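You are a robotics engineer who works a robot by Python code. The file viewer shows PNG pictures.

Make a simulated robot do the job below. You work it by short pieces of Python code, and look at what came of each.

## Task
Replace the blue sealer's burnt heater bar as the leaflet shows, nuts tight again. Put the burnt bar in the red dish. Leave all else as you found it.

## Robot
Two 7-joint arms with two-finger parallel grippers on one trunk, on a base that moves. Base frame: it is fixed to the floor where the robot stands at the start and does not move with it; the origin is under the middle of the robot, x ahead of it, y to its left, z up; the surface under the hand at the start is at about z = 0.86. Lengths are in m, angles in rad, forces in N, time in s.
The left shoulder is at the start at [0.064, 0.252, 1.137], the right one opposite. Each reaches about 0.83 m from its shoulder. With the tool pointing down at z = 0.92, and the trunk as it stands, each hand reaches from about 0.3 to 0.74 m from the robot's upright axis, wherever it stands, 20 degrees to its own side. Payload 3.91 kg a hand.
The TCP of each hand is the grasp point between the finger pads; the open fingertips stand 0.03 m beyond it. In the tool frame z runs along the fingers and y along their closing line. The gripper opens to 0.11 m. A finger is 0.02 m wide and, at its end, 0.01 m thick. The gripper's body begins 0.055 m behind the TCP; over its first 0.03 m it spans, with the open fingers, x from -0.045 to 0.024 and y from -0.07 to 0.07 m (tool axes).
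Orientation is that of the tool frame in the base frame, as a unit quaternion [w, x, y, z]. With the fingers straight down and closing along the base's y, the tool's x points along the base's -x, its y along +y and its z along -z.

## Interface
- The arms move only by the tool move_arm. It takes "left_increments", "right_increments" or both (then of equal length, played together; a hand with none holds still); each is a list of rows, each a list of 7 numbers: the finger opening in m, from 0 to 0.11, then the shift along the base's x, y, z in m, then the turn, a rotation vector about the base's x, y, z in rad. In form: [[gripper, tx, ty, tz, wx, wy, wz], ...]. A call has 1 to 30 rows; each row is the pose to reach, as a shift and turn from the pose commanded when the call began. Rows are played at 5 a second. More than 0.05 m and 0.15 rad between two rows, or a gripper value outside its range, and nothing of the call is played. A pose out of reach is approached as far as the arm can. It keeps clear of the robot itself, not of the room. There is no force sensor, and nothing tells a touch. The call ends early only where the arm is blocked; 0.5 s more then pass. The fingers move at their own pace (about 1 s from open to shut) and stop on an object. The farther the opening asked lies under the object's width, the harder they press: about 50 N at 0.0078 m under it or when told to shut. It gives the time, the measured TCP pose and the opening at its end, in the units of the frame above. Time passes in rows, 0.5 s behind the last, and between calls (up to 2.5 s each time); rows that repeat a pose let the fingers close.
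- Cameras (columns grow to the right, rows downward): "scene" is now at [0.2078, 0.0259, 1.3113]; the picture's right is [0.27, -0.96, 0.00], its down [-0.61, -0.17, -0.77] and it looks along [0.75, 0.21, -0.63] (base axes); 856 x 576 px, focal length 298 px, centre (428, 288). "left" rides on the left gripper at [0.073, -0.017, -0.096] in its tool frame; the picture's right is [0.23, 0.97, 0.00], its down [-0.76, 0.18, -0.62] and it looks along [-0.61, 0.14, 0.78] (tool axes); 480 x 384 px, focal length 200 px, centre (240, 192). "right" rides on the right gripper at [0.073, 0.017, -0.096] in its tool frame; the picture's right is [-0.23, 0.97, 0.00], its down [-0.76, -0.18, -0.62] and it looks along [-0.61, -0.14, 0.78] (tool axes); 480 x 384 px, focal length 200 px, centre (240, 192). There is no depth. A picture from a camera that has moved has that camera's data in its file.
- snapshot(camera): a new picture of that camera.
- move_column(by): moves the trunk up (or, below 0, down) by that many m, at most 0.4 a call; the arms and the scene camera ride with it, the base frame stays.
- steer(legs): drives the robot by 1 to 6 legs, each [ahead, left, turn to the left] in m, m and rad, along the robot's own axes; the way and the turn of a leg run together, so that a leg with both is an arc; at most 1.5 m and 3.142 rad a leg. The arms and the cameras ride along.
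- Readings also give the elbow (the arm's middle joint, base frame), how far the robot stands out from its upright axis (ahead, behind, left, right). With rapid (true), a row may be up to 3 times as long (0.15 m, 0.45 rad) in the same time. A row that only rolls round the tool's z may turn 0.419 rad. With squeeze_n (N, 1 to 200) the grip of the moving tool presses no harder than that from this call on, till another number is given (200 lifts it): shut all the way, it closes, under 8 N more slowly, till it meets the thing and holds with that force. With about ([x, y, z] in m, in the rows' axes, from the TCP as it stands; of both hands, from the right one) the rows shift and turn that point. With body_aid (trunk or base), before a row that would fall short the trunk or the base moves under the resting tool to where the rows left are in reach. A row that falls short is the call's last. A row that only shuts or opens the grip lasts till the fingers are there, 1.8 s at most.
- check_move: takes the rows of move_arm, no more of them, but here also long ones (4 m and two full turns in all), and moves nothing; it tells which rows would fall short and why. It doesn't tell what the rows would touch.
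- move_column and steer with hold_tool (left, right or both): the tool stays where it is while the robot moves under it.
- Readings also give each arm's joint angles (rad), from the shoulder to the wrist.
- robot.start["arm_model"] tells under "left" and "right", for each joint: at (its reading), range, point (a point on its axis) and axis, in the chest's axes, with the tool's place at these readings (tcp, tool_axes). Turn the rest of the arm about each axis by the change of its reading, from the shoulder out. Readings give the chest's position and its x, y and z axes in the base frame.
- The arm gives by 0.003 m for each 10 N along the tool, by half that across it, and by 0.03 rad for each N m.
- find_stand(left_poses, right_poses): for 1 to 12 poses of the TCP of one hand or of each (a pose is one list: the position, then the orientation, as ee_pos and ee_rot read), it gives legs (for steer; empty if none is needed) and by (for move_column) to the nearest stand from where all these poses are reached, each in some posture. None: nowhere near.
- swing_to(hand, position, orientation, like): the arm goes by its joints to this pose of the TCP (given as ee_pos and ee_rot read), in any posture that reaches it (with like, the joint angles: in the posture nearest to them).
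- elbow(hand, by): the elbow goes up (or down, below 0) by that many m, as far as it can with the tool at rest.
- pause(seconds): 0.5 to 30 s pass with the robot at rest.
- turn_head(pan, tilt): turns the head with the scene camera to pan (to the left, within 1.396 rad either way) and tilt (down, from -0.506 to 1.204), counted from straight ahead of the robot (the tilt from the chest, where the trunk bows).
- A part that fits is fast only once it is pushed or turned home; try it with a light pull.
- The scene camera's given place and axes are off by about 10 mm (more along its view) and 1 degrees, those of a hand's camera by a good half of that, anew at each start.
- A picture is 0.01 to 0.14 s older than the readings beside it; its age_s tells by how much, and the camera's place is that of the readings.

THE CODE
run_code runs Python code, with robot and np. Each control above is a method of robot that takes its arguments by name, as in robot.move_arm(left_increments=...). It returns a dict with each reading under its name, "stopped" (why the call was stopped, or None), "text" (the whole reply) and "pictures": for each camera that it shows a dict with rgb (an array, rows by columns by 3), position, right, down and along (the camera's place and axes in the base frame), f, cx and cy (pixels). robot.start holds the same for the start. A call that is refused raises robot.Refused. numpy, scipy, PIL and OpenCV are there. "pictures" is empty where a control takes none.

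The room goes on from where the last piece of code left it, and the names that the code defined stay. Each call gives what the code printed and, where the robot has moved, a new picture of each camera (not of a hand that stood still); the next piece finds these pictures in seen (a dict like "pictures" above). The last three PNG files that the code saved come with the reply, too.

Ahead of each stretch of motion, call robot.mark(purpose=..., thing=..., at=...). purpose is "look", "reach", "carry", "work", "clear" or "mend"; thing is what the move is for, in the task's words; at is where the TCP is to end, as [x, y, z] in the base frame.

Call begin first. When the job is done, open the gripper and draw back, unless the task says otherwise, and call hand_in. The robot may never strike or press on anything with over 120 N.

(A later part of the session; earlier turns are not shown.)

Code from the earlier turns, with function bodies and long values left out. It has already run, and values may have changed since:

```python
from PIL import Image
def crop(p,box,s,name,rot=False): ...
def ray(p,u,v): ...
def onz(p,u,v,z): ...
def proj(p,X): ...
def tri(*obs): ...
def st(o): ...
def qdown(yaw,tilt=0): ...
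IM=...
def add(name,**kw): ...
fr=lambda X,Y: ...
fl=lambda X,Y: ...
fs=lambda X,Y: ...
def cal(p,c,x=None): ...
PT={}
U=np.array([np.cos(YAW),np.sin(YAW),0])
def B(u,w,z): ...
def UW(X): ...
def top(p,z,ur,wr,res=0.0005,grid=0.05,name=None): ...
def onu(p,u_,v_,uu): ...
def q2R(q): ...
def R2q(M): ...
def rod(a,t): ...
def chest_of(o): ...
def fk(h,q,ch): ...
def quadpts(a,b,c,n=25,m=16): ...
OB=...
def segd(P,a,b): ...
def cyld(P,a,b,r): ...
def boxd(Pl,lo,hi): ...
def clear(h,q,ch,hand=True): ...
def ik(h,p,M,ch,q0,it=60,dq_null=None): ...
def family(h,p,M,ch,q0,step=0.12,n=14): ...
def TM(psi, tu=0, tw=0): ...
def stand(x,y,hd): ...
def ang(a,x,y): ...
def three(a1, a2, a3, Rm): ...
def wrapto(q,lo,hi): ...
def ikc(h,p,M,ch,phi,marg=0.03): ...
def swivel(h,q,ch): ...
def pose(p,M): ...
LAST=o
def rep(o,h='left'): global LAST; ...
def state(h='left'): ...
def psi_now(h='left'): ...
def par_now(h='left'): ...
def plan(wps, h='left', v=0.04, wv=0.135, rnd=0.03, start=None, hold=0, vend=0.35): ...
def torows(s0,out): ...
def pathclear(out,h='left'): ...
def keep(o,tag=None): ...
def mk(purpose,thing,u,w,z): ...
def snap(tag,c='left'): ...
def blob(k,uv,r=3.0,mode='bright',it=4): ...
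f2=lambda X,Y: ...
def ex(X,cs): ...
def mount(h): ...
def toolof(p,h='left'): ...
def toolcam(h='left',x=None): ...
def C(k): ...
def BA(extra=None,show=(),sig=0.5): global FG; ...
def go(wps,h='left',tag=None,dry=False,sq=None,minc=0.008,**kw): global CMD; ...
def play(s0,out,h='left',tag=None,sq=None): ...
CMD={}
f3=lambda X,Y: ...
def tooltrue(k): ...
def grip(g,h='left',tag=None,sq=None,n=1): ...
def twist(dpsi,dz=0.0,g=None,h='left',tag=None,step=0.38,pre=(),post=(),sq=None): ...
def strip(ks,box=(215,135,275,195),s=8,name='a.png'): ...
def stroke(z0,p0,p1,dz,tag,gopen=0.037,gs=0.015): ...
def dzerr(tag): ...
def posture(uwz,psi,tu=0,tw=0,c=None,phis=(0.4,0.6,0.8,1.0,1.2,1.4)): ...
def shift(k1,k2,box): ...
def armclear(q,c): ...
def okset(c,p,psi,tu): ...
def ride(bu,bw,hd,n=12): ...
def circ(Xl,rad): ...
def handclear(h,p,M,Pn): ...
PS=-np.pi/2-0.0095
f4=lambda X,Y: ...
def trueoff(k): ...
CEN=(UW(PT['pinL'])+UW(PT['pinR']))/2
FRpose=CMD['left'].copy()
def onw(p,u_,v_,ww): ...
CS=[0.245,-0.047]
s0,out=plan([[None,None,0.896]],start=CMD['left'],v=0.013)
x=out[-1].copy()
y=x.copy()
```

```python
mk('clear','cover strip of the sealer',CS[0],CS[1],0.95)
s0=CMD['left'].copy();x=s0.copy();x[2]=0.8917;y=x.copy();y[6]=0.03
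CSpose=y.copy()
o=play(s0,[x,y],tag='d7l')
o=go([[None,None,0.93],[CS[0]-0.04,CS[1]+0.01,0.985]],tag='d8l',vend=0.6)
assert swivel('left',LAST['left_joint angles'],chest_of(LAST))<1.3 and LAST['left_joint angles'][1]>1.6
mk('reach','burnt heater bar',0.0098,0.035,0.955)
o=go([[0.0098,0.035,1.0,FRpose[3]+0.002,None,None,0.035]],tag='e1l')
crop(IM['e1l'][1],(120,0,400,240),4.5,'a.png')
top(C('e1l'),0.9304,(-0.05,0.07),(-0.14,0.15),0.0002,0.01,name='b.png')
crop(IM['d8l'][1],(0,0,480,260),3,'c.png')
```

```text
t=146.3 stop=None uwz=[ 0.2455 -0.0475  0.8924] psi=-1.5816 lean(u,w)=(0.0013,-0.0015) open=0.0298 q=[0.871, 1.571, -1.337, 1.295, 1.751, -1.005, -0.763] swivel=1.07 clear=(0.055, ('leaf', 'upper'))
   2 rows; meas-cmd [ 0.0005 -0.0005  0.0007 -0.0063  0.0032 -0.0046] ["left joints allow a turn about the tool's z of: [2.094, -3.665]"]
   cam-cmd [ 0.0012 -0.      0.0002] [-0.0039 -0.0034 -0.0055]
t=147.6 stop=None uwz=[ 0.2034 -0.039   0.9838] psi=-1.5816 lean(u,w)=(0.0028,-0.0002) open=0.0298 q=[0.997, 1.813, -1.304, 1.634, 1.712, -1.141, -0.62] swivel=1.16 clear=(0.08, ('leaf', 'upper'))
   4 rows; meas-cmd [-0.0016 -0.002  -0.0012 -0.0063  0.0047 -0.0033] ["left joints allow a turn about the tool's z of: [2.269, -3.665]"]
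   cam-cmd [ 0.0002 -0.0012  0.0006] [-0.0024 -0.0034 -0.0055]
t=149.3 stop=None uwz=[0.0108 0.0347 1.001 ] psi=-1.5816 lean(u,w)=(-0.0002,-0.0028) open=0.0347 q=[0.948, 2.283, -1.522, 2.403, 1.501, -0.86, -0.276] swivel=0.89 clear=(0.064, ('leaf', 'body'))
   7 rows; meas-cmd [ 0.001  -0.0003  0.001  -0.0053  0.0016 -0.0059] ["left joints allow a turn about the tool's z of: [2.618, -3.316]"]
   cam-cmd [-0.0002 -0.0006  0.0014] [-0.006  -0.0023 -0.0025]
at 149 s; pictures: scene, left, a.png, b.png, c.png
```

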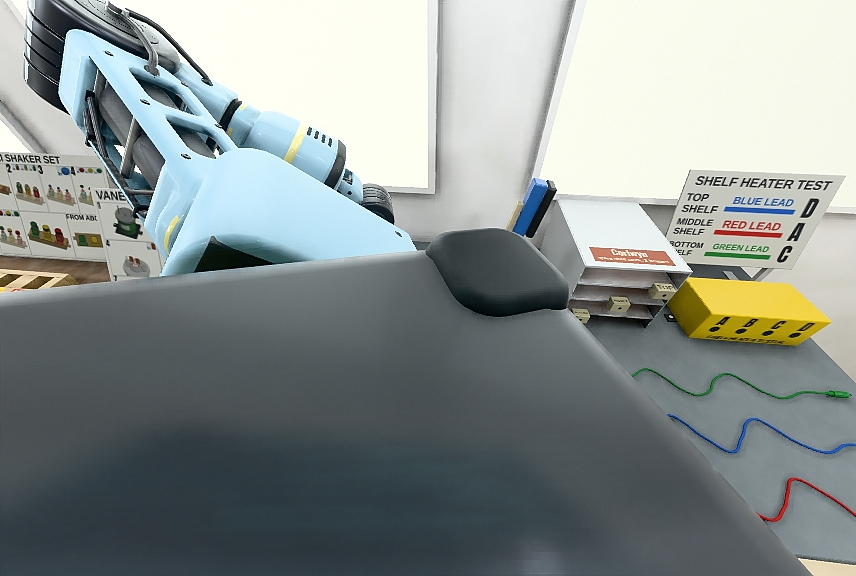

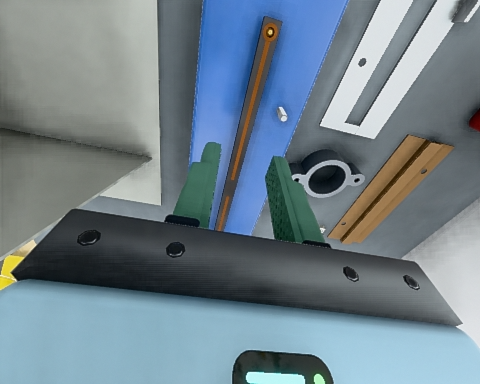

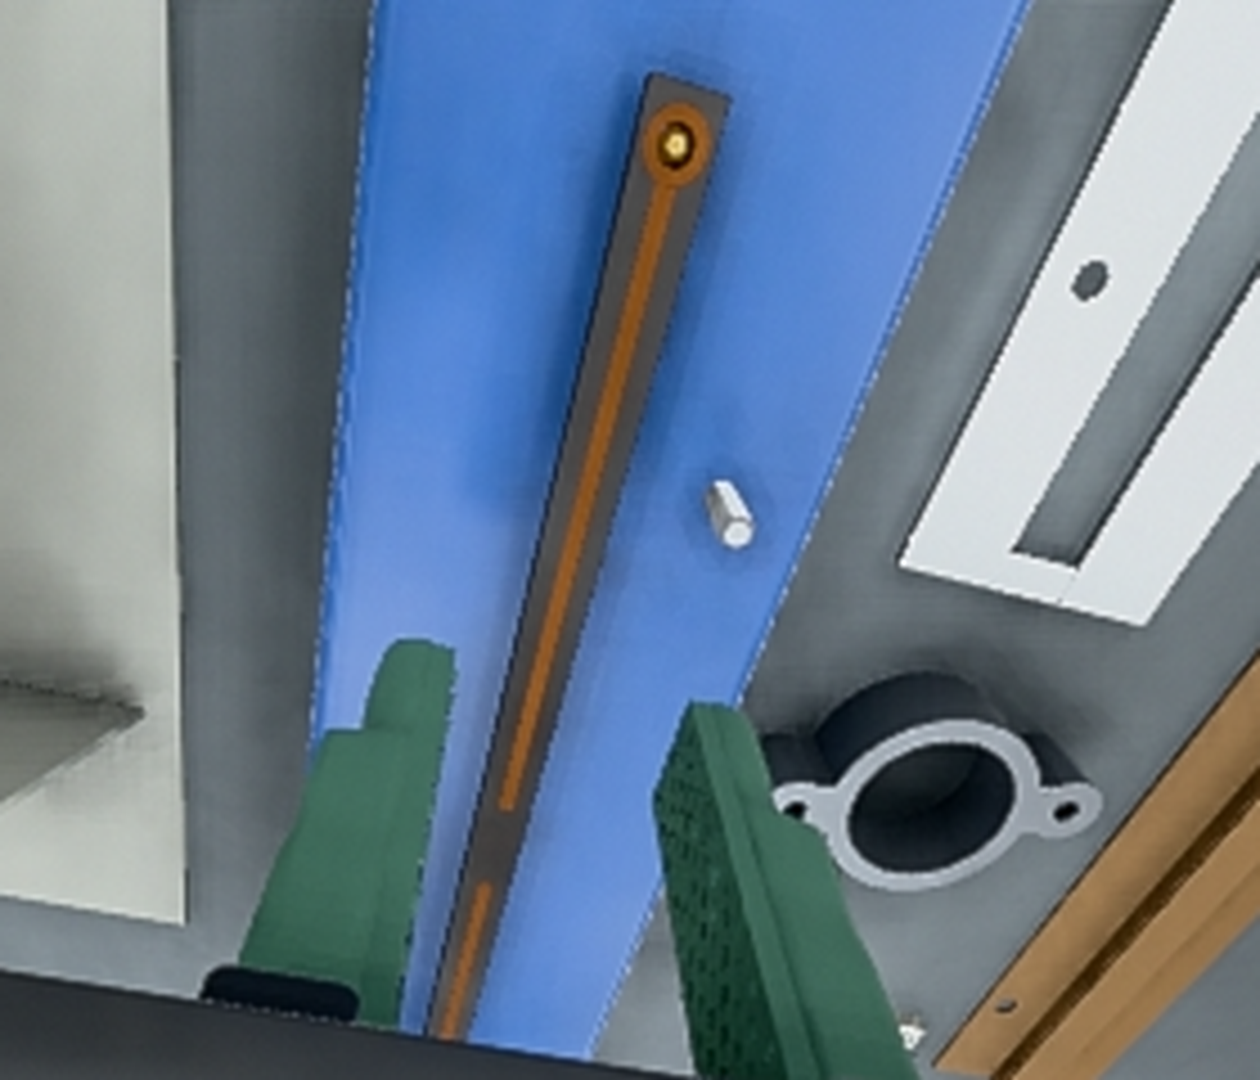

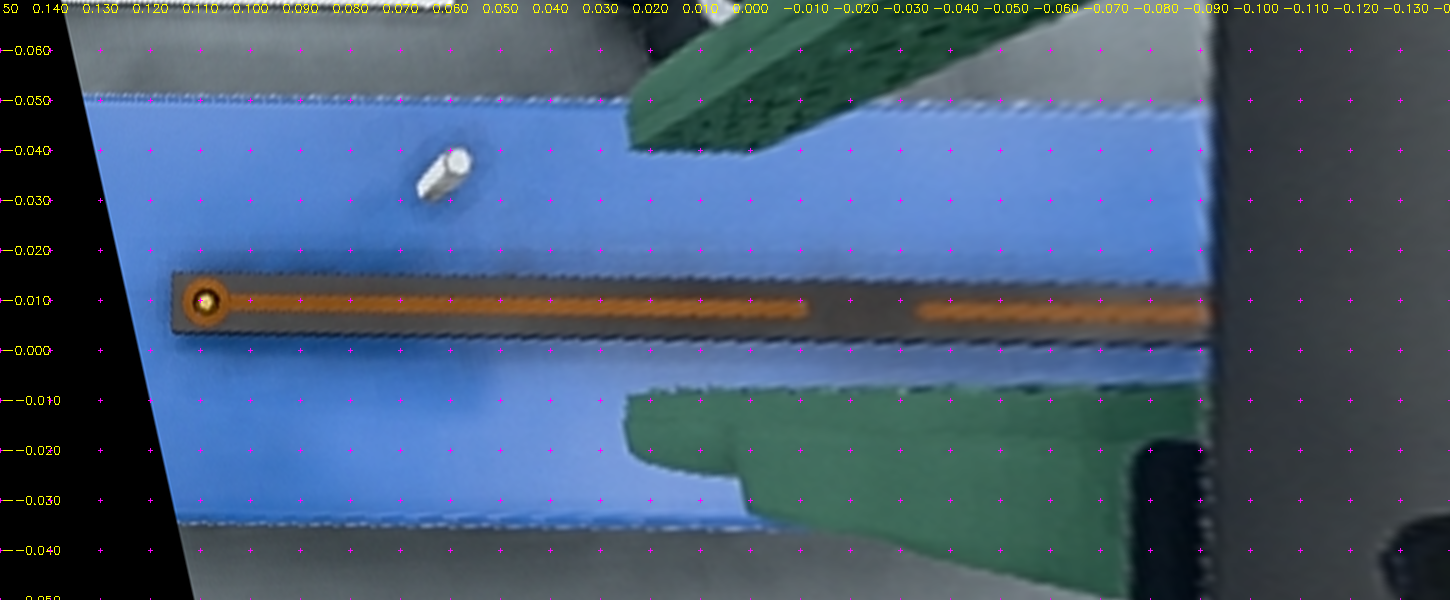

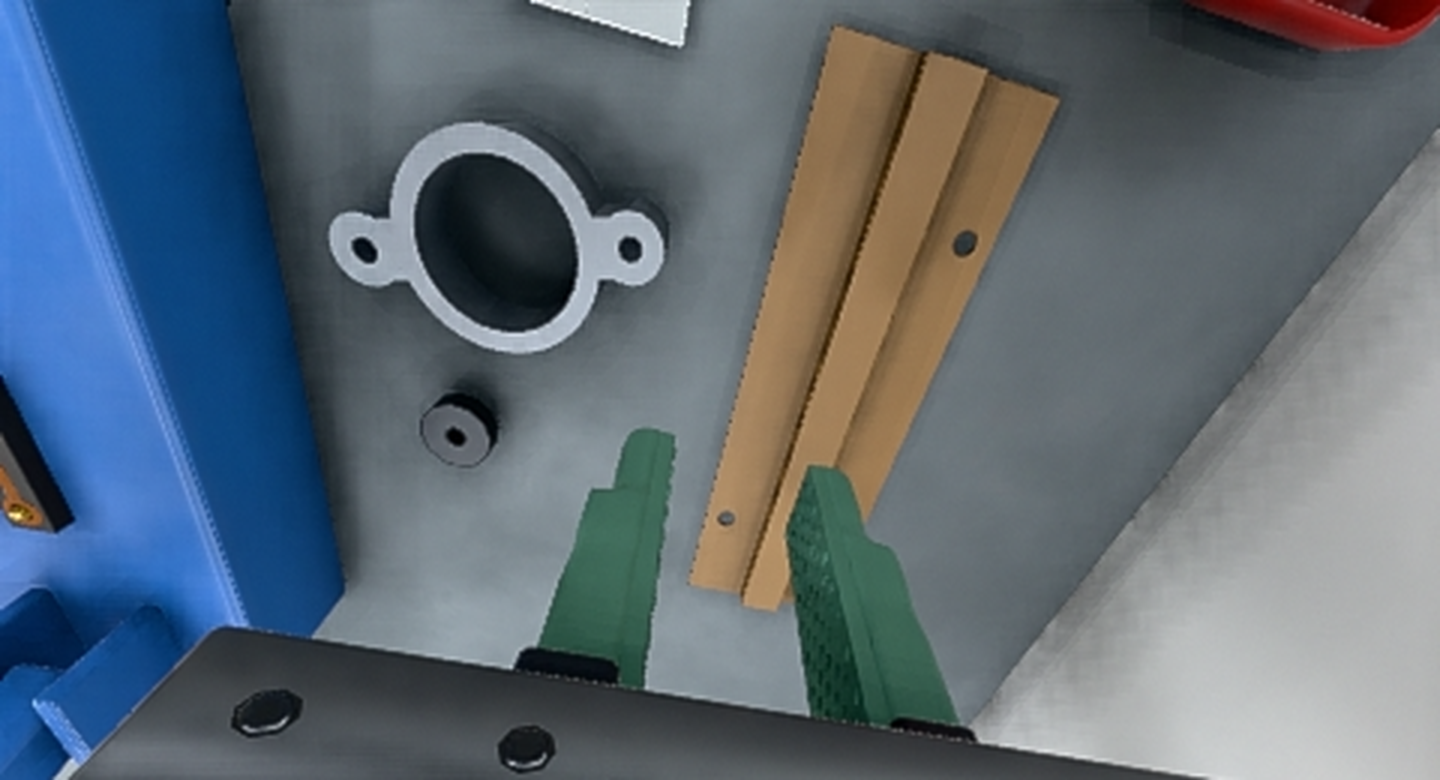

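```python
add('studA',e1l=f4(736,533));add('pinL',e1l=f4(676,145));add('ringear2',e1l=blob('e1l',f4(1066,812),4,'dark'),d8l=blob('d8l',(630/3,249/3),6,'dark'),d5l=blob('d5l',(369/3,211/3),10,'dark'));add('ringear',d8l=blob('d8l',(364/3,249/3),6,'dark'));add('pinR',d8l=(20/3,514/3));add('nbL',d5l=(502/3,625/3))
add('nutBtab',d8l=blob('d8l',(455/3,436/3),5,'dark'),d5l=blob('d5l',(208/3,485/3),7,'dark'),d4l=blob('d4l',f4(812,887),4,'dark'))
BA(ex,['nutBtab','nbL','pinL','pinR'])
a=top(C('a1l'),0.882,(0.24,0.40),(0.03,0.38),0.0005,0.02);b_=top(C('l4'),0.882,(0.24,0.40),(0.03,0.38),0.0005,0.02);c=top(C('sc4'),0.882,(0.24,0.40),(0.03,0.38),0.0005,0.02);d=top(C('sc6'),0.882,(0.24,0.40),(0.03,0.38),0.0005,0.02)
e=top(C('c5l'),0.882,(0.24,0.40),(0.03,0.38),0.0005,0.02);f_=top(C('a12l'),0.882,(0.24,0.40),(0.03,0.38),0.0005,0.02)
Image.fromarray(np.vstack([np.hstack([a,b_]),np.hstack([c,d]),np.hstack([e,f_])])).save('a.png')
for w_ in (0.205,0.24):
  for tu in (0.15,0.3):
    print(w_,tu);posture((0.298,w_,0.894),PS,tu,phis=(0.4,0.6,0.8,1.0,1.2))
```

```text
left [-0.0022  0.0019  0.002   0.0027 -0.0064 -0.0027] FG [0.0098 0.0305 0.0012] cost 67.9
nutBtab [ 0.112  -0.0854  0.8729] sd [0.0007 0.0009 0.0023] [('d8l', [0.3, -0.1]), ('d5l', [-0.1, 0.0]), ('d4l', [-0.1, 0.1])]
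nbL [ 0.1859 -0.1268  0.8665] sd [0.0007 0.0008 0.0022] [('r4', [-0.1, 0.5]), ('l4', [0.4, 0.1]), ('sc4', [0.2, 0.1]), ('b1l', [0.0, 0.0]), ('b11l', [-0.0, -0.4]), ('d5l', [-0.1, 0.4])]
pinL [0.0108 0.1088 0.9328] sd [0.0003 0.0003 0.002 ] [('r4', [-0.3, 0.2]), ('l4', [0.2, -0.3]), ('a2l', [0.4, -0.4]), ('a3l', [-0.4, 0.1]), ('a6l', [0.3, -0.2]), ('a4l', [0.2, 0.1]), ('c5l', [-0.1, 0.2]), ('d1l', [0.0, 0.5]), ('e1l', [-0.1, 0.1])]
pinR [ 0.0085 -0.1038  0.9332] sd [0.0004 0.0004 0.002 ] [('r4', [0.2, -0.0]), ('l4', [0.2, -0.3]), ('a2l', [-0.3, -0.3]), ('b1l', [-0.1, -0.0]), ('b2l', [0.1, -0.3]), ('c1l', [-0.0, 0.2]), ('c4l', [0.4, -0.1]), ('b10l', [0.1, -0.1]), ('d8l', [-0.0, -0.2])]
0.205 0.15
   0.4 (array([ 0.82,  1.71, -1.88,  0.92,  2.64, -0.69, -1.7 ]), (0.025, ('wall', 'body')))
   0.6 (array([ 1.3 ,  1.75, -2.18,  0.92,  2.38, -0.75, -1.59]), (0.025, ('wall', 'body')))
   0.8 (array([ 1.63,  1.8 , -2.32,  0.92,  2.15, -0.82, -1.51]), (0.025, ('wall', 'body')))
   1.0 (array([ 1.86,  1.86, -2.37,  0.92,  1.93, -0.9 , -1.45]), (0.025, ('wall', 'body')))
   1.2 (array([ 2.05,  1.92, -2.36,  0.92,  1.74, -0.99, -1.42]), (0.021, ('vane', 'fore')))
0.205 0.3
   0.4 (array([ 0.82,  1.78, -1.9 ,  1.09,  2.59, -0.44, -1.65]), (0.034, ('wall', 'body')))
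   0.6 (array([ 1.22,  1.83, -2.11,  1.09,  2.27, -0.51, -1.48]), (0.034, ('wall', 'body')))
   0.8 (array([ 1.51,  1.88, -2.22,  1.09,  2.01, -0.6 , -1.37]), (0.026, ('vane', 'fore')))
   1.0 (array([ 1.75,  1.95, -2.26,  1.09,  1.79, -0.7 , -1.31]), (0.018, ('vane', 'fore')))
   1.2 (array([ 1.94,  2.01, -2.27,  1.09,  1.61, -0.81, -1.29]), (0.014, ('vane', 'fore')))
0.24 0.15
   0.4 (array([ 1.24,  1.71, -2.3 ,  0.8 ,  2.69, -0.75, -1.81]), (0.025, ('wall', 'body')))
   0.6 (array([ 1.55,  1.76, -2.43,  0.8 ,  2.44, -0.8 , -1.71]), (0.02, ('vane', 'fore')))
   0.8 (array([ 1.77,  1.82, -2.46,  0.8 ,  2.2 , -0.86, -1.64]), (0.012, ('vane', 'fore')))
   1.0 (array([ 1.95,  1.88, -2.44,  0.8 ,  1.99, -0.93, -1.59]), (0.005, ('vane', 'fore')))
   1.2 (array([ 2.1 ,  1.94, -2.39,  0.8 ,  1.79, -1.  , -1.56]), (0.001, ('vane', 'fore')))
0.24 0.3
   0.4 (array([ 1.07,  1.79, -2.15,  1.  ,  2.68, -0.49, -1.8 ]), (0.017, ('vane', 'fore')))
   0.6 (array([ 1.38,  1.85, -2.26,  1.  ,  2.37, -0.55, -1.64]), (0.009, ('vane', 'fore')))
   0.8 (array([ 1.61,  1.91, -2.31,  1.  ,  2.1 , -0.63, -1.53]), (0.001, ('vane', 'fore')))
   1.0 (array([ 1.8 ,  1.97, -2.31,  1.  ,  1.88, -0.72, -1.46]), (-0.006, ('vane', 'fore')))
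   1.2 (array([ 1.96,  2.03, -2.28,  1.  ,  1.68, -0.82, -1.43]), (-0.009, ('vane', 'fore')))
at 149 s; pictures: a.png
```

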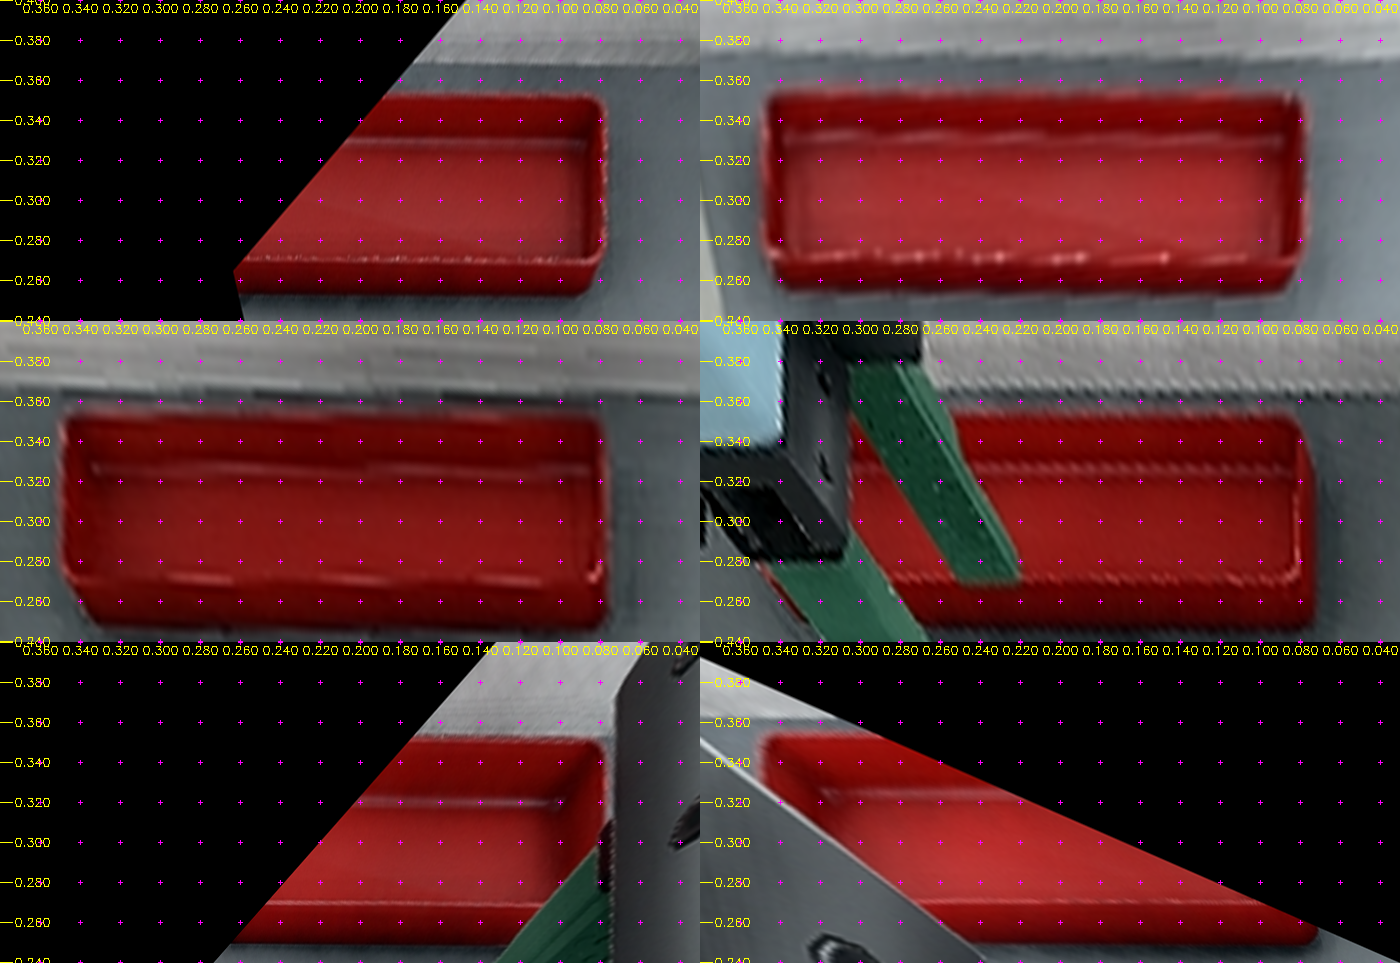

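```python
OB['wall']=OB['wall']+0.007*U
tp=trueoff('e1l');off=tp-CMD['left'][:6];print(tp,off)
WG=-0.025;UG=CEN[0]+(WG-CEN[1])*0.0105
tg=CMD['left'].copy();tg[:3]=[UG-off[0],WG,0.9548];tg[6]=0.026
mk('reach','burnt heater bar',*tg[:3])
o=go([[tg[0],tg[1],0.975,None,None,None,0.028],list(tg)],v=0.02,tag='e2l',rnd=0.012)
o=grip(0.0,tag='e3l');BBpose=CMD['left'].copy()
Image.fromarray(np.hstack([IM[k][1]['rgb'][:240,130:390] for k in('e2l','e3l')])).resize((1560,720),Image.LANCZOS).save('a.png')
```

```text
[ 0.0111  0.0344  1.0015 -1.5781  0.0002 -0.0031] [ 0.0013 -0.0006  0.0015 -0.0018  0.0021 -0.0062]
t=151.9 stop=None uwz=[ 0.0091 -0.0271  0.9555] psi=-1.5760 lean(u,w)=(-0.0026,0.0030) open=0.0285 q=[0.932, 2.011, -1.494, 2.354, 1.326, -0.913, 0.007] swivel=0.97 clear=(0.077, ('lever', 'body'))
   6 rows; meas-cmd [ 0.001  -0.0021  0.0007  0.0003 -0.0007 -0.    ] ["left joints allow a turn about the tool's z of: [2.967, -2.967]"]
   cam-cmd [ 0.0007 -0.0005  0.0002] [-0.0012  0.0015 -0.0023]
t=153.2 stop=None uwz=[ 0.0094 -0.0269  0.9555] psi=-1.5788 lean(u,w)=(-0.0039,0.0046) open=0.0111 q=[0.932, 2.011, -1.494, 2.354, 1.326, -0.913, 0.007] swivel=0.97 clear=(0.077, ('lever', 'body'))
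   1 rows; meas-cmd [ 0.0014 -0.0019  0.0007 -0.0025 -0.002   0.0015] ["left joints allow a turn about the tool's z of: [2.967, -2.967]"]
   cam-cmd [ 0.001  -0.0004  0.0002] [-0.0009  0.0005 -0.0027]
at 153 s; pictures: scene, left, a.png
```

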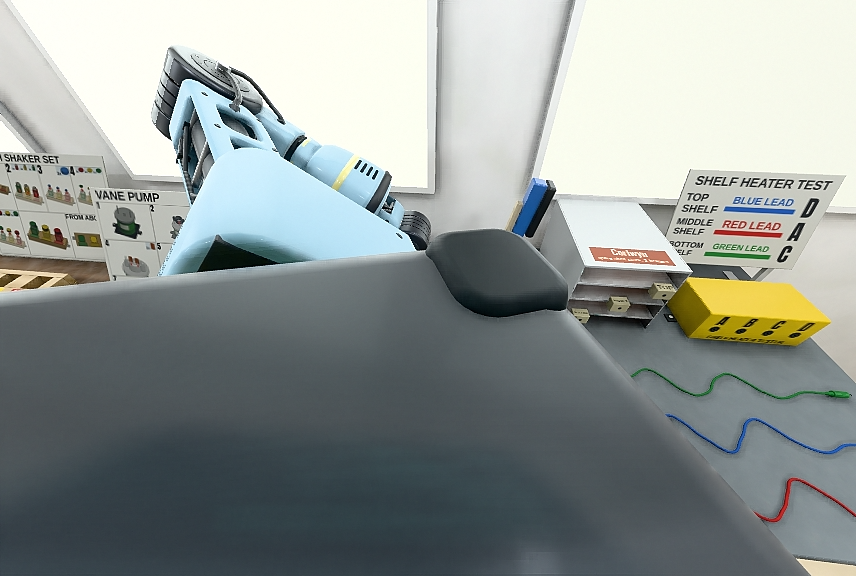

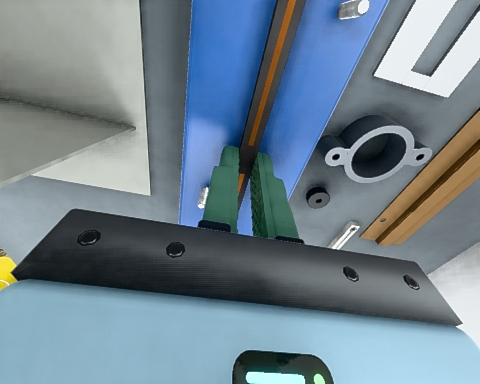

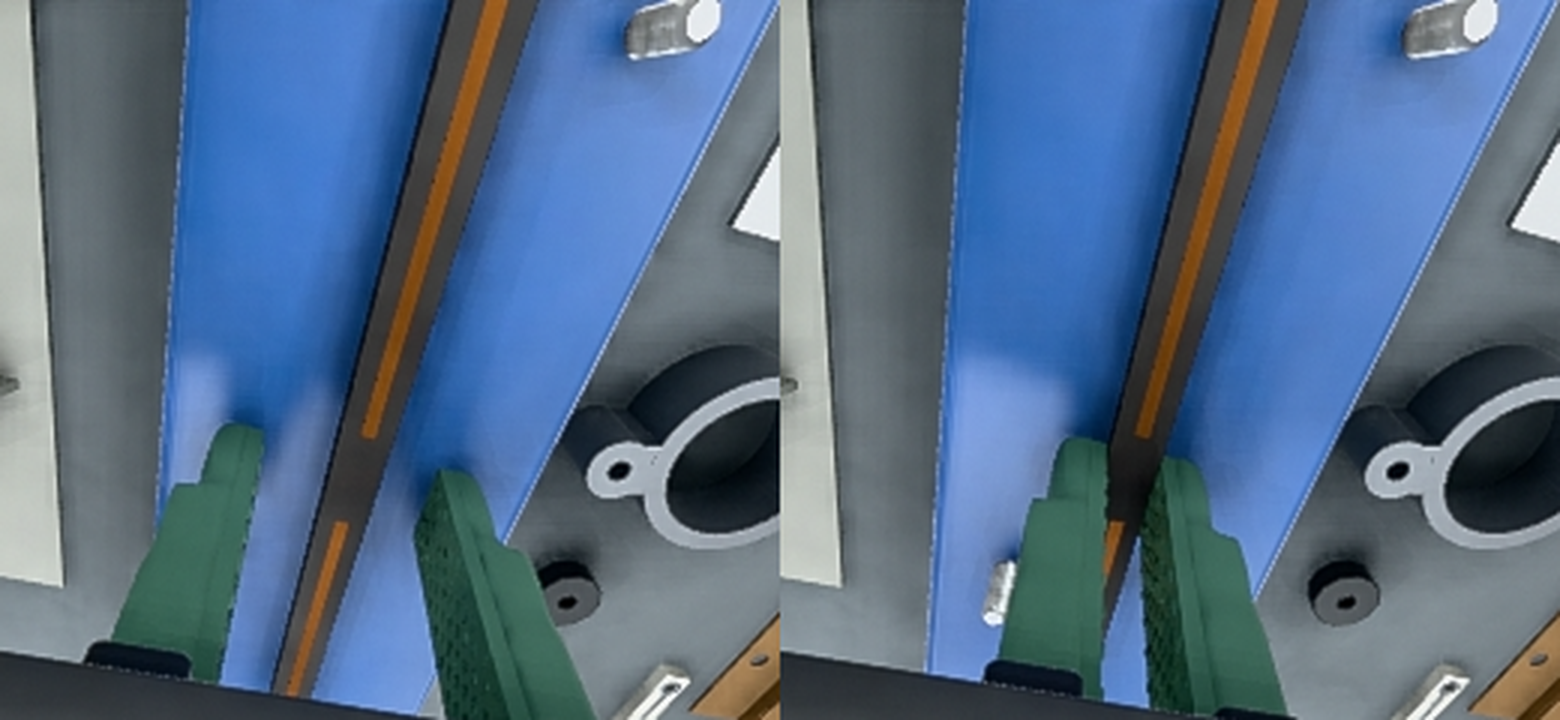

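```python
DS=[0.303,0.186]
mk('carry','burnt heater bar',DS[0],DS[1],0.895)
o=go([[None,None,0.99]],v=0.012,tag='e4l')
crop(IM['e4l'][1],(120,0,400,240),4.5,'a.png')
for tu in (0.1,0.17):
    print(tu);posture((*DS,0.895),PS+0.005,tu,phis=(0.6,0.8,1.0,1.2))
posture((*DS,0.95),PS+0.005,0.14,phis=(0.6,0.8,1.0,1.2))
print(tri((C('sc4'),256,249),(C('l4'),278,239),(C('sc5'),133,286)),UW(tri((C('sc4'),256,249),(C('l4'),278,239),(C('sc5'),133,286))[0]))
```

```text
t=154.5 stop=None uwz=[ 0.0091 -0.026   0.9917] psi=-1.5788 lean(u,w)=(-0.0039,0.0046) open=0.0111 q=[0.949, 2.089, -1.405, 2.393, 1.442, -0.976, -0.058] swivel=1.02 clear=(0.07, ('leaf', 'body'))
   5 rows; meas-cmd [ 0.001  -0.001   0.0017 -0.0025 -0.002   0.0015] ["left joints allow a turn about the tool's z of: [2.967, -2.967]"]
   cam-cmd [ 0.0014 -0.0008  0.001 ] [-0.001   0.001  -0.0017]
0.1
   0.6 (array([ 1.26,  1.7 , -2.13,  0.86,  2.4 , -0.82, -1.57]), (0.023, ('wall', 'body')))
   0.8 (array([ 1.67,  1.75, -2.35,  0.86,  2.17, -0.89, -1.5 ]), (0.023, ('wall', 'body')))
   1.0 (array([ 1.93,  1.81, -2.43,  0.86,  1.96, -0.97, -1.45]), (0.023, ('wall', 'body')))
   1.2 (array([ 2.13,  1.87, -2.44,  0.86,  1.76, -1.05, -1.42]), (0.023, ('wall', 'body')))
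0.17
   0.6 (array([ 1.17,  1.74, -2.05,  0.96,  2.35, -0.71, -1.52]), (0.028, ('wall', 'body')))
   0.8 (array([ 1.55,  1.79, -2.24,  0.96,  2.11, -0.78, -1.44]), (0.028, ('wall', 'body')))
   1.0 (array([ 1.83,  1.85, -2.33,  0.96,  1.9 , -0.87, -1.38]), (0.028, ('wall', 'body')))
   1.2 (array([ 2.03,  1.91, -2.35,  0.96,  1.71, -0.96, -1.35]), (0.028, ('wall', 'body')))
   0.6 (array([ 0.81,  1.84, -1.67,  1.03,  2.38, -0.8 , -1.52]), (0.025, ('wall', 'body')))
   0.8 (array([ 1.16,  1.85, -1.83,  1.03,  2.15, -0.88, -1.43]), (0.025, ('wall', 'body')))
   1.0 (array([ 1.47,  1.88, -1.95,  1.03,  1.94, -0.97, -1.37]), (0.025, ('wall', 'body')))
   1.2 (array([ 1.73,  1.92, -2.03,  1.03,  1.75, -1.07, -1.34]), (0.025, ('wall', 'body')))
(array([0.7742, 0.5203, 1.1162]), [array([1.3, 1.2]), array([0.2, 0.5]), array([-1.7, -0.7])]) [0.1715 0.3221 1.1162]
at 155 s; pictures: scene, left, a.png
```

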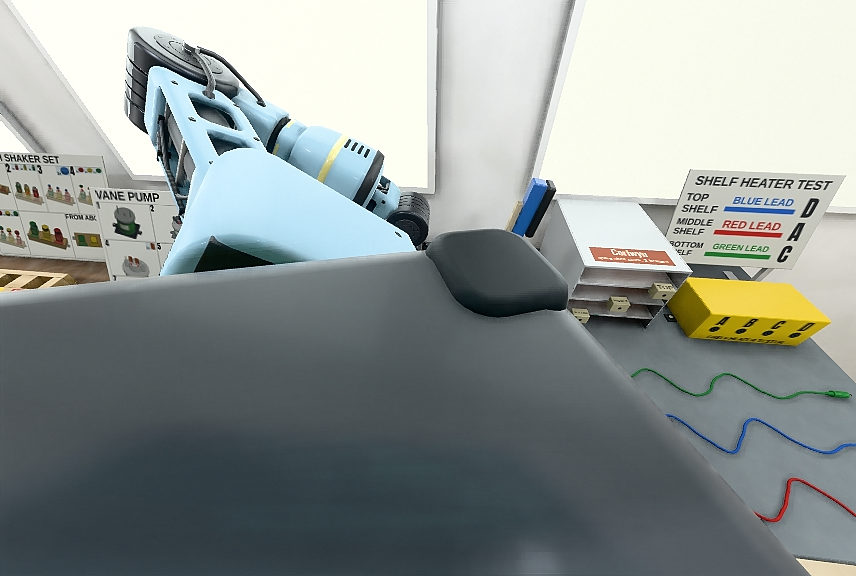

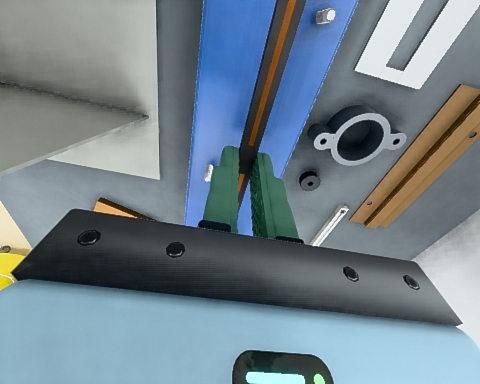

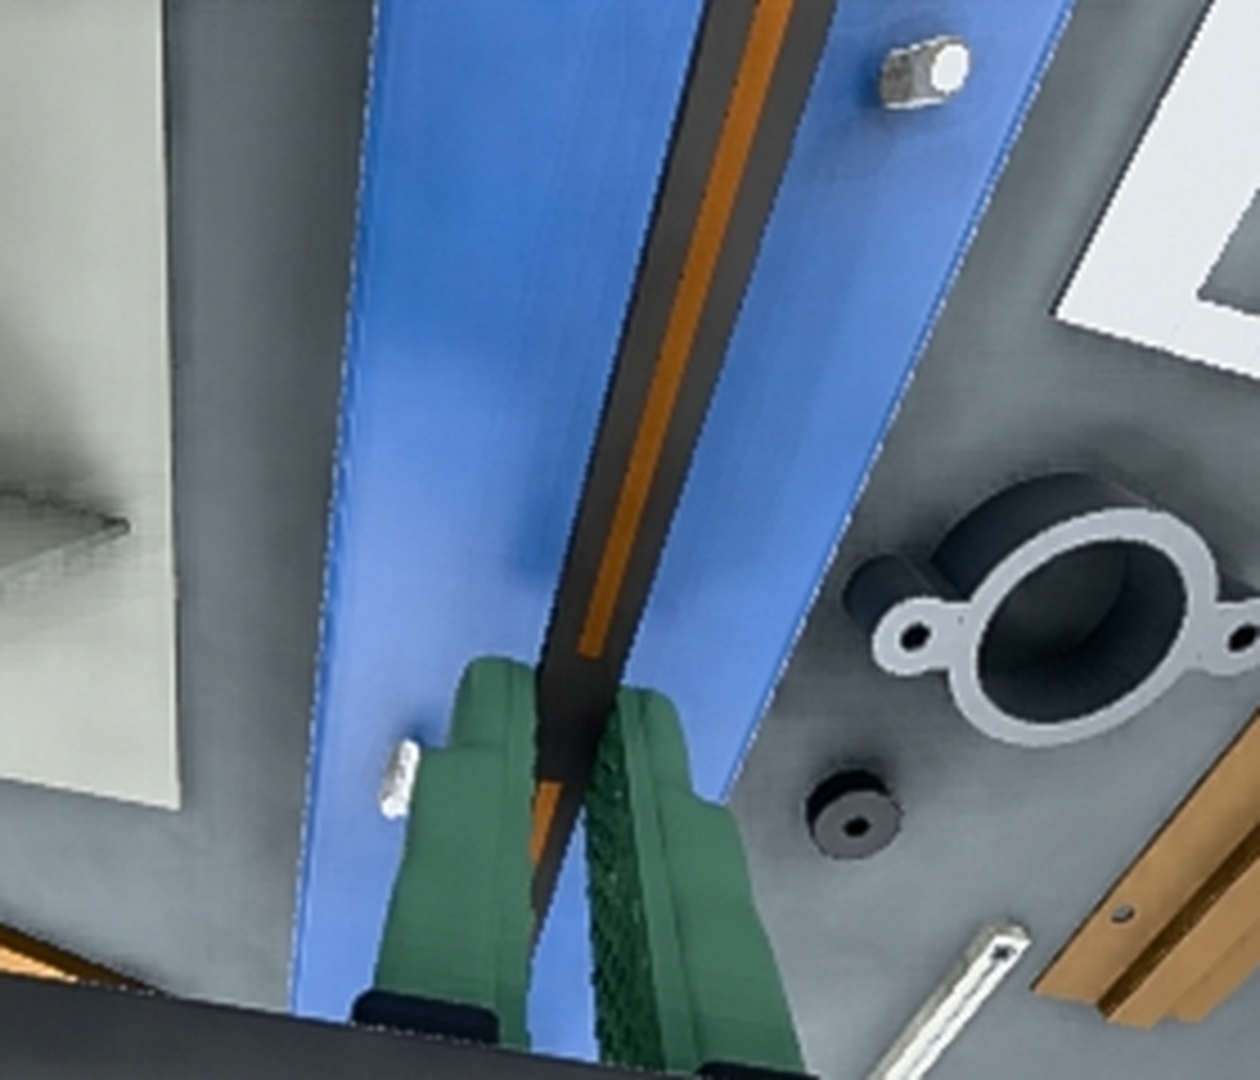

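```python
OB['vane']=quadpts((0.165,0.315,1.126),(0.165,0.75,1.126),(0.012,0.315,0.86),25,20)
DS=[0.301,0.186]
o=go([[0.06,0.02,1.0],[DS[0]-0.01,DS[1]-0.008,0.985,PS+0.007,0.11],[DS[0],DS[1],0.94]],tag='e5l')
crop(IM['e5l'][1],(0,0,480,260),3,'a.png')
top(C('e5l'),0.882,(0.24,0.40),(0.03,0.38),0.0003,0.02,name='b.png')
```

```text
t=157.4 stop=None uwz=[0.3018 0.185  0.939 ] psi=-1.5732 lean(u,w)=(0.1087,-0.0038) open=0.0111 q=[1.241, 1.822, -1.904, 0.99, 2.147, -0.915, -1.443] swivel=0.81 clear=(0.026, ('wall', 'body'))
   12 rows; meas-cmd [ 0.0008 -0.001  -0.001   0.0005 -0.0011 -0.0068] ["left joints allow a turn about the tool's z of: [1.571, -4.538]"]
   cam-cmd [ 0.0011 -0.0006 -0.0003] [-0.0063 -0.0008 -0.0018]
at 157 s; pictures: scene, left, a.png, b.png
```

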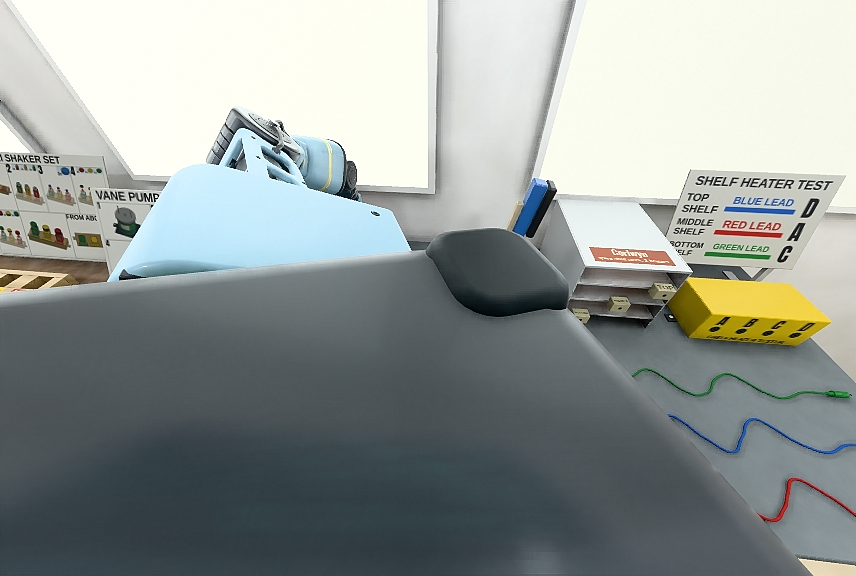

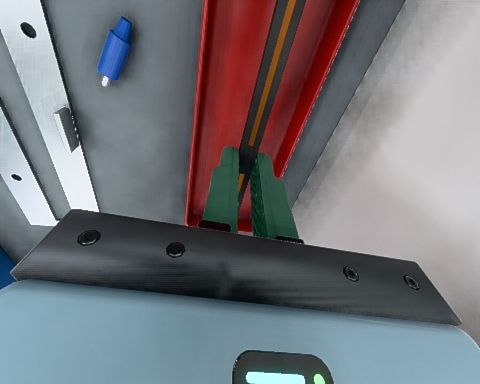

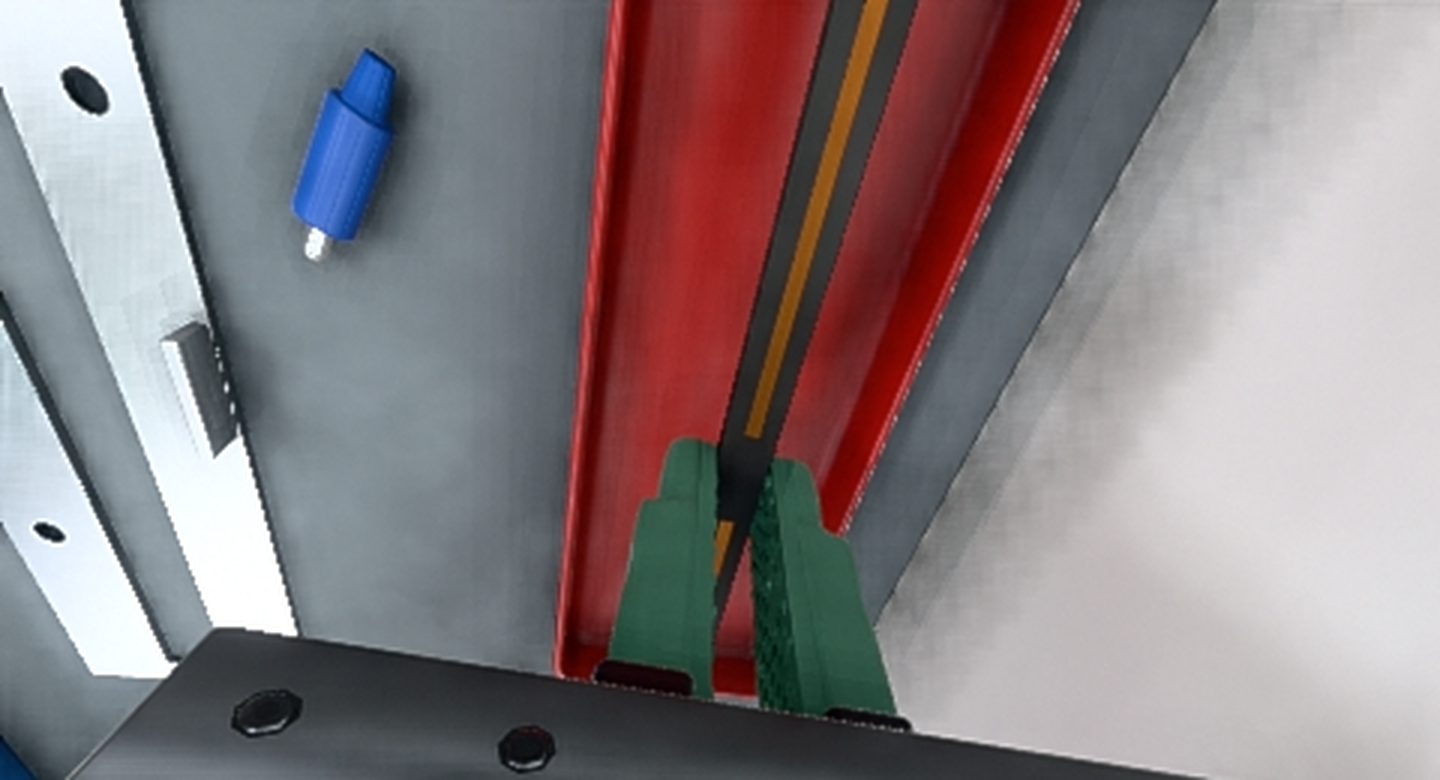

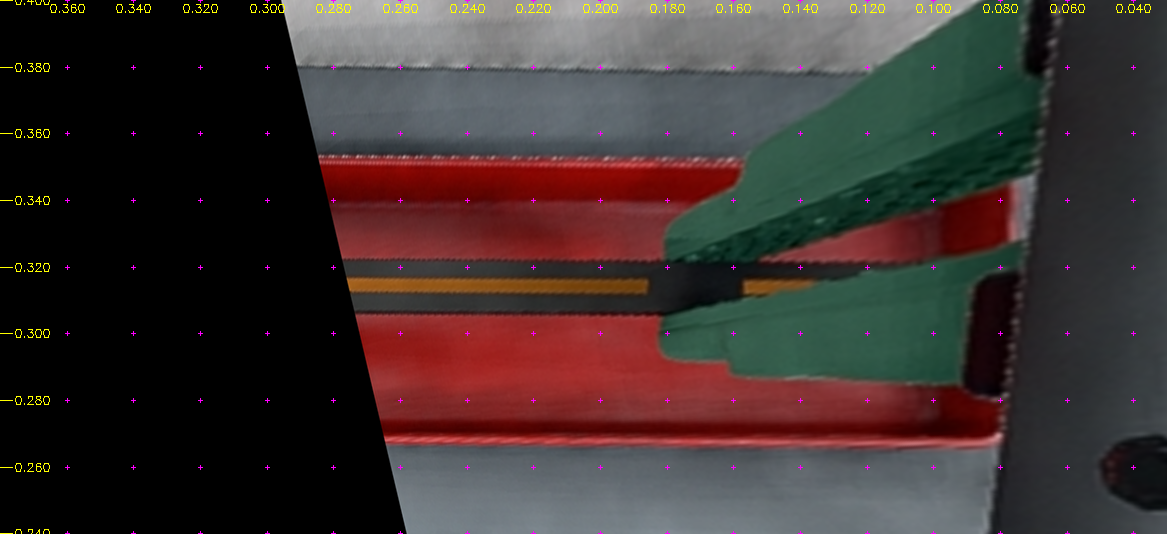

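```python
o=go([[DS[0]+0.002,None,0.8945]],v=0.018,tag='e6l')
mk('clear','burnt heater bar',0.27,0.14,0.99)
o=grip(0.024,tag='e7l')
o=go([[None,None,0.94,None,None,None,0.025],[0.27,0.17,0.995,PS,0.04,None,0.028]],tag='e8l',vend=0.5)
Image.fromarray(np.hstack([IM[k][1]['rgb'][:240,130:420] for k in('e6l','e7l','e8l')])).resize((1740,480),Image.LANCZOS).save('a.png')
NBg=UW(PT['nbL'])+(UW(PT['nbR'])-UW(PT['nbL']))/np.linalg.norm(UW(PT['nbR'])-UW(PT['nbL']))*0.07;print(NBg)
d=UW(PT['nbL'])-UW(PT['nbR']);PN=-np.pi/2-np.arctan2(d[0],d[1]);print(PN)
for z in (0.8895,0.95): posture((NBg[0],NBg[1],z),PN,phis=(0.4,0.5,0.6,0.7,0.8,0.9,1.0,1.1,1.2))
```

```text
t=158.7 stop=None uwz=[0.3037 0.1858 0.8957] psi=-1.5731 lean(u,w)=(0.1102,-0.0025) open=0.0111 q=[1.286, 1.71, -2.143, 0.881, 2.367, -0.812, -1.555] swivel=0.62 clear=(0.024, ('wall', 'body'))
   5 rows; meas-cmd [ 0.0007 -0.0002  0.0012  0.0005  0.0004 -0.0055] ["left joints allow a turn about the tool's z of: [1.396, -4.538]"]
   cam-cmd [-0.0008 -0.0007  0.0006] [-0.005  -0.0008 -0.0007]
t=159.2 stop=None uwz=[0.3028 0.1855 0.8965] psi=-1.5716 lean(u,w)=(0.1103,-0.0024) open=0.0236 q=[1.285, 1.71, -2.142, 0.88, 2.365, -0.815, -1.553] swivel=0.62 clear=(0.024, ('wall', 'body'))
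   1 rows; meas-cmd [-0.0002 -0.0005  0.002   0.002   0.0005 -0.0055] ["left joints allow a turn about the tool's z of: [1.396, -4.538]"]
   cam-cmd [-0.      0.0005  0.0021] [-0.0061  0.0004 -0.0009]
t=160.4 stop=None uwz=[0.2696 0.1696 0.9943] psi=-1.5816 lean(u,w)=(0.0455,0.0021) open=0.0288 q=[1.159, 1.969, -1.66, 1.215, 1.99, -1.072, -1.293] swivel=0.96 clear=(0.052, ('wall', 'body'))
   4 rows; meas-cmd [-0.0004 -0.0004 -0.0007 -0.0014  0.0056 -0.001 ] ["left joints allow a turn about the tool's z of: [1.745, -4.712]"]
   cam-cmd [ 0.0002  0.0007 -0.    ] [ 0.0002 -0.0024 -0.0015]
[ 0.1831 -0.1968  0.8668]
-1.6106535597379266
   0.4 (array([-0.98,  2.22,  0.01,  1.4 ,  2.42, -0.59, -0.7 ]), (0.054, ('lever', 'fore')))
   0.5 (array([-0.99,  2.16,  0.1 ,  1.4 ,  2.28, -0.64, -0.61]), (0.06, ('lever', 'fore')))
   0.6 (array([-1.01,  2.1 ,  0.19,  1.4 ,  2.15, -0.69, -0.55]), (0.065, ('lever', 'fore')))
   0.7 (array([-1.04,  2.04,  0.3 ,  1.4 ,  2.04, -0.75, -0.5 ]), (0.069, ('lever', 'fore')))
   0.8 (array([-1.09,  1.98,  0.42,  1.4 ,  1.94, -0.81, -0.46]), (0.071, ('lever', 'fore')))
   0.9 None
   1.0 None
   1.1 None
   1.2 None
   0.4 (array([-0.75,  2.26, -0.14,  1.49,  2.47, -0.65, -0.71]), (0.057, ('lever', 'fore')))
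   0.5 (array([-0.74,  2.2 , -0.07,  1.49,  2.33, -0.7 , -0.63]), (0.063, ('lever', 'fore')))
   0.6 (array([-0.74,  2.13,  0.  ,  1.49,  2.21, -0.75, -0.56]), (0.067, ('lever', 'fore')))
   0.7 (array([-0.74,  2.07,  0.08,  1.49,  2.1 , -0.81, -0.51]), (0.071, ('lever', 'fore')))
   0.8 (array([-0.76,  2.  ,  0.17,  1.49,  2.  , -0.87, -0.46]), (0.074, ('lever', 'fore')))
   0.9 (array([-0.8 ,  1.94,  0.28,  1.49,  1.91, -0.94, -0.43]), (0.076, ('lever', 'fore')))
   1.0 (array([-0.87,  1.88,  0.42,  1.49,  1.82, -1.01, -0.41]), (0.077, ('lever', 'fore')))
   1.1 (array([-0.98,  1.82,  0.61,  1.49,  1.74, -1.07, -0.39]), (0.072, ('leaf', 'upper')))
   1.2 None
at 160 s; pictures: scene, left, a.png
```

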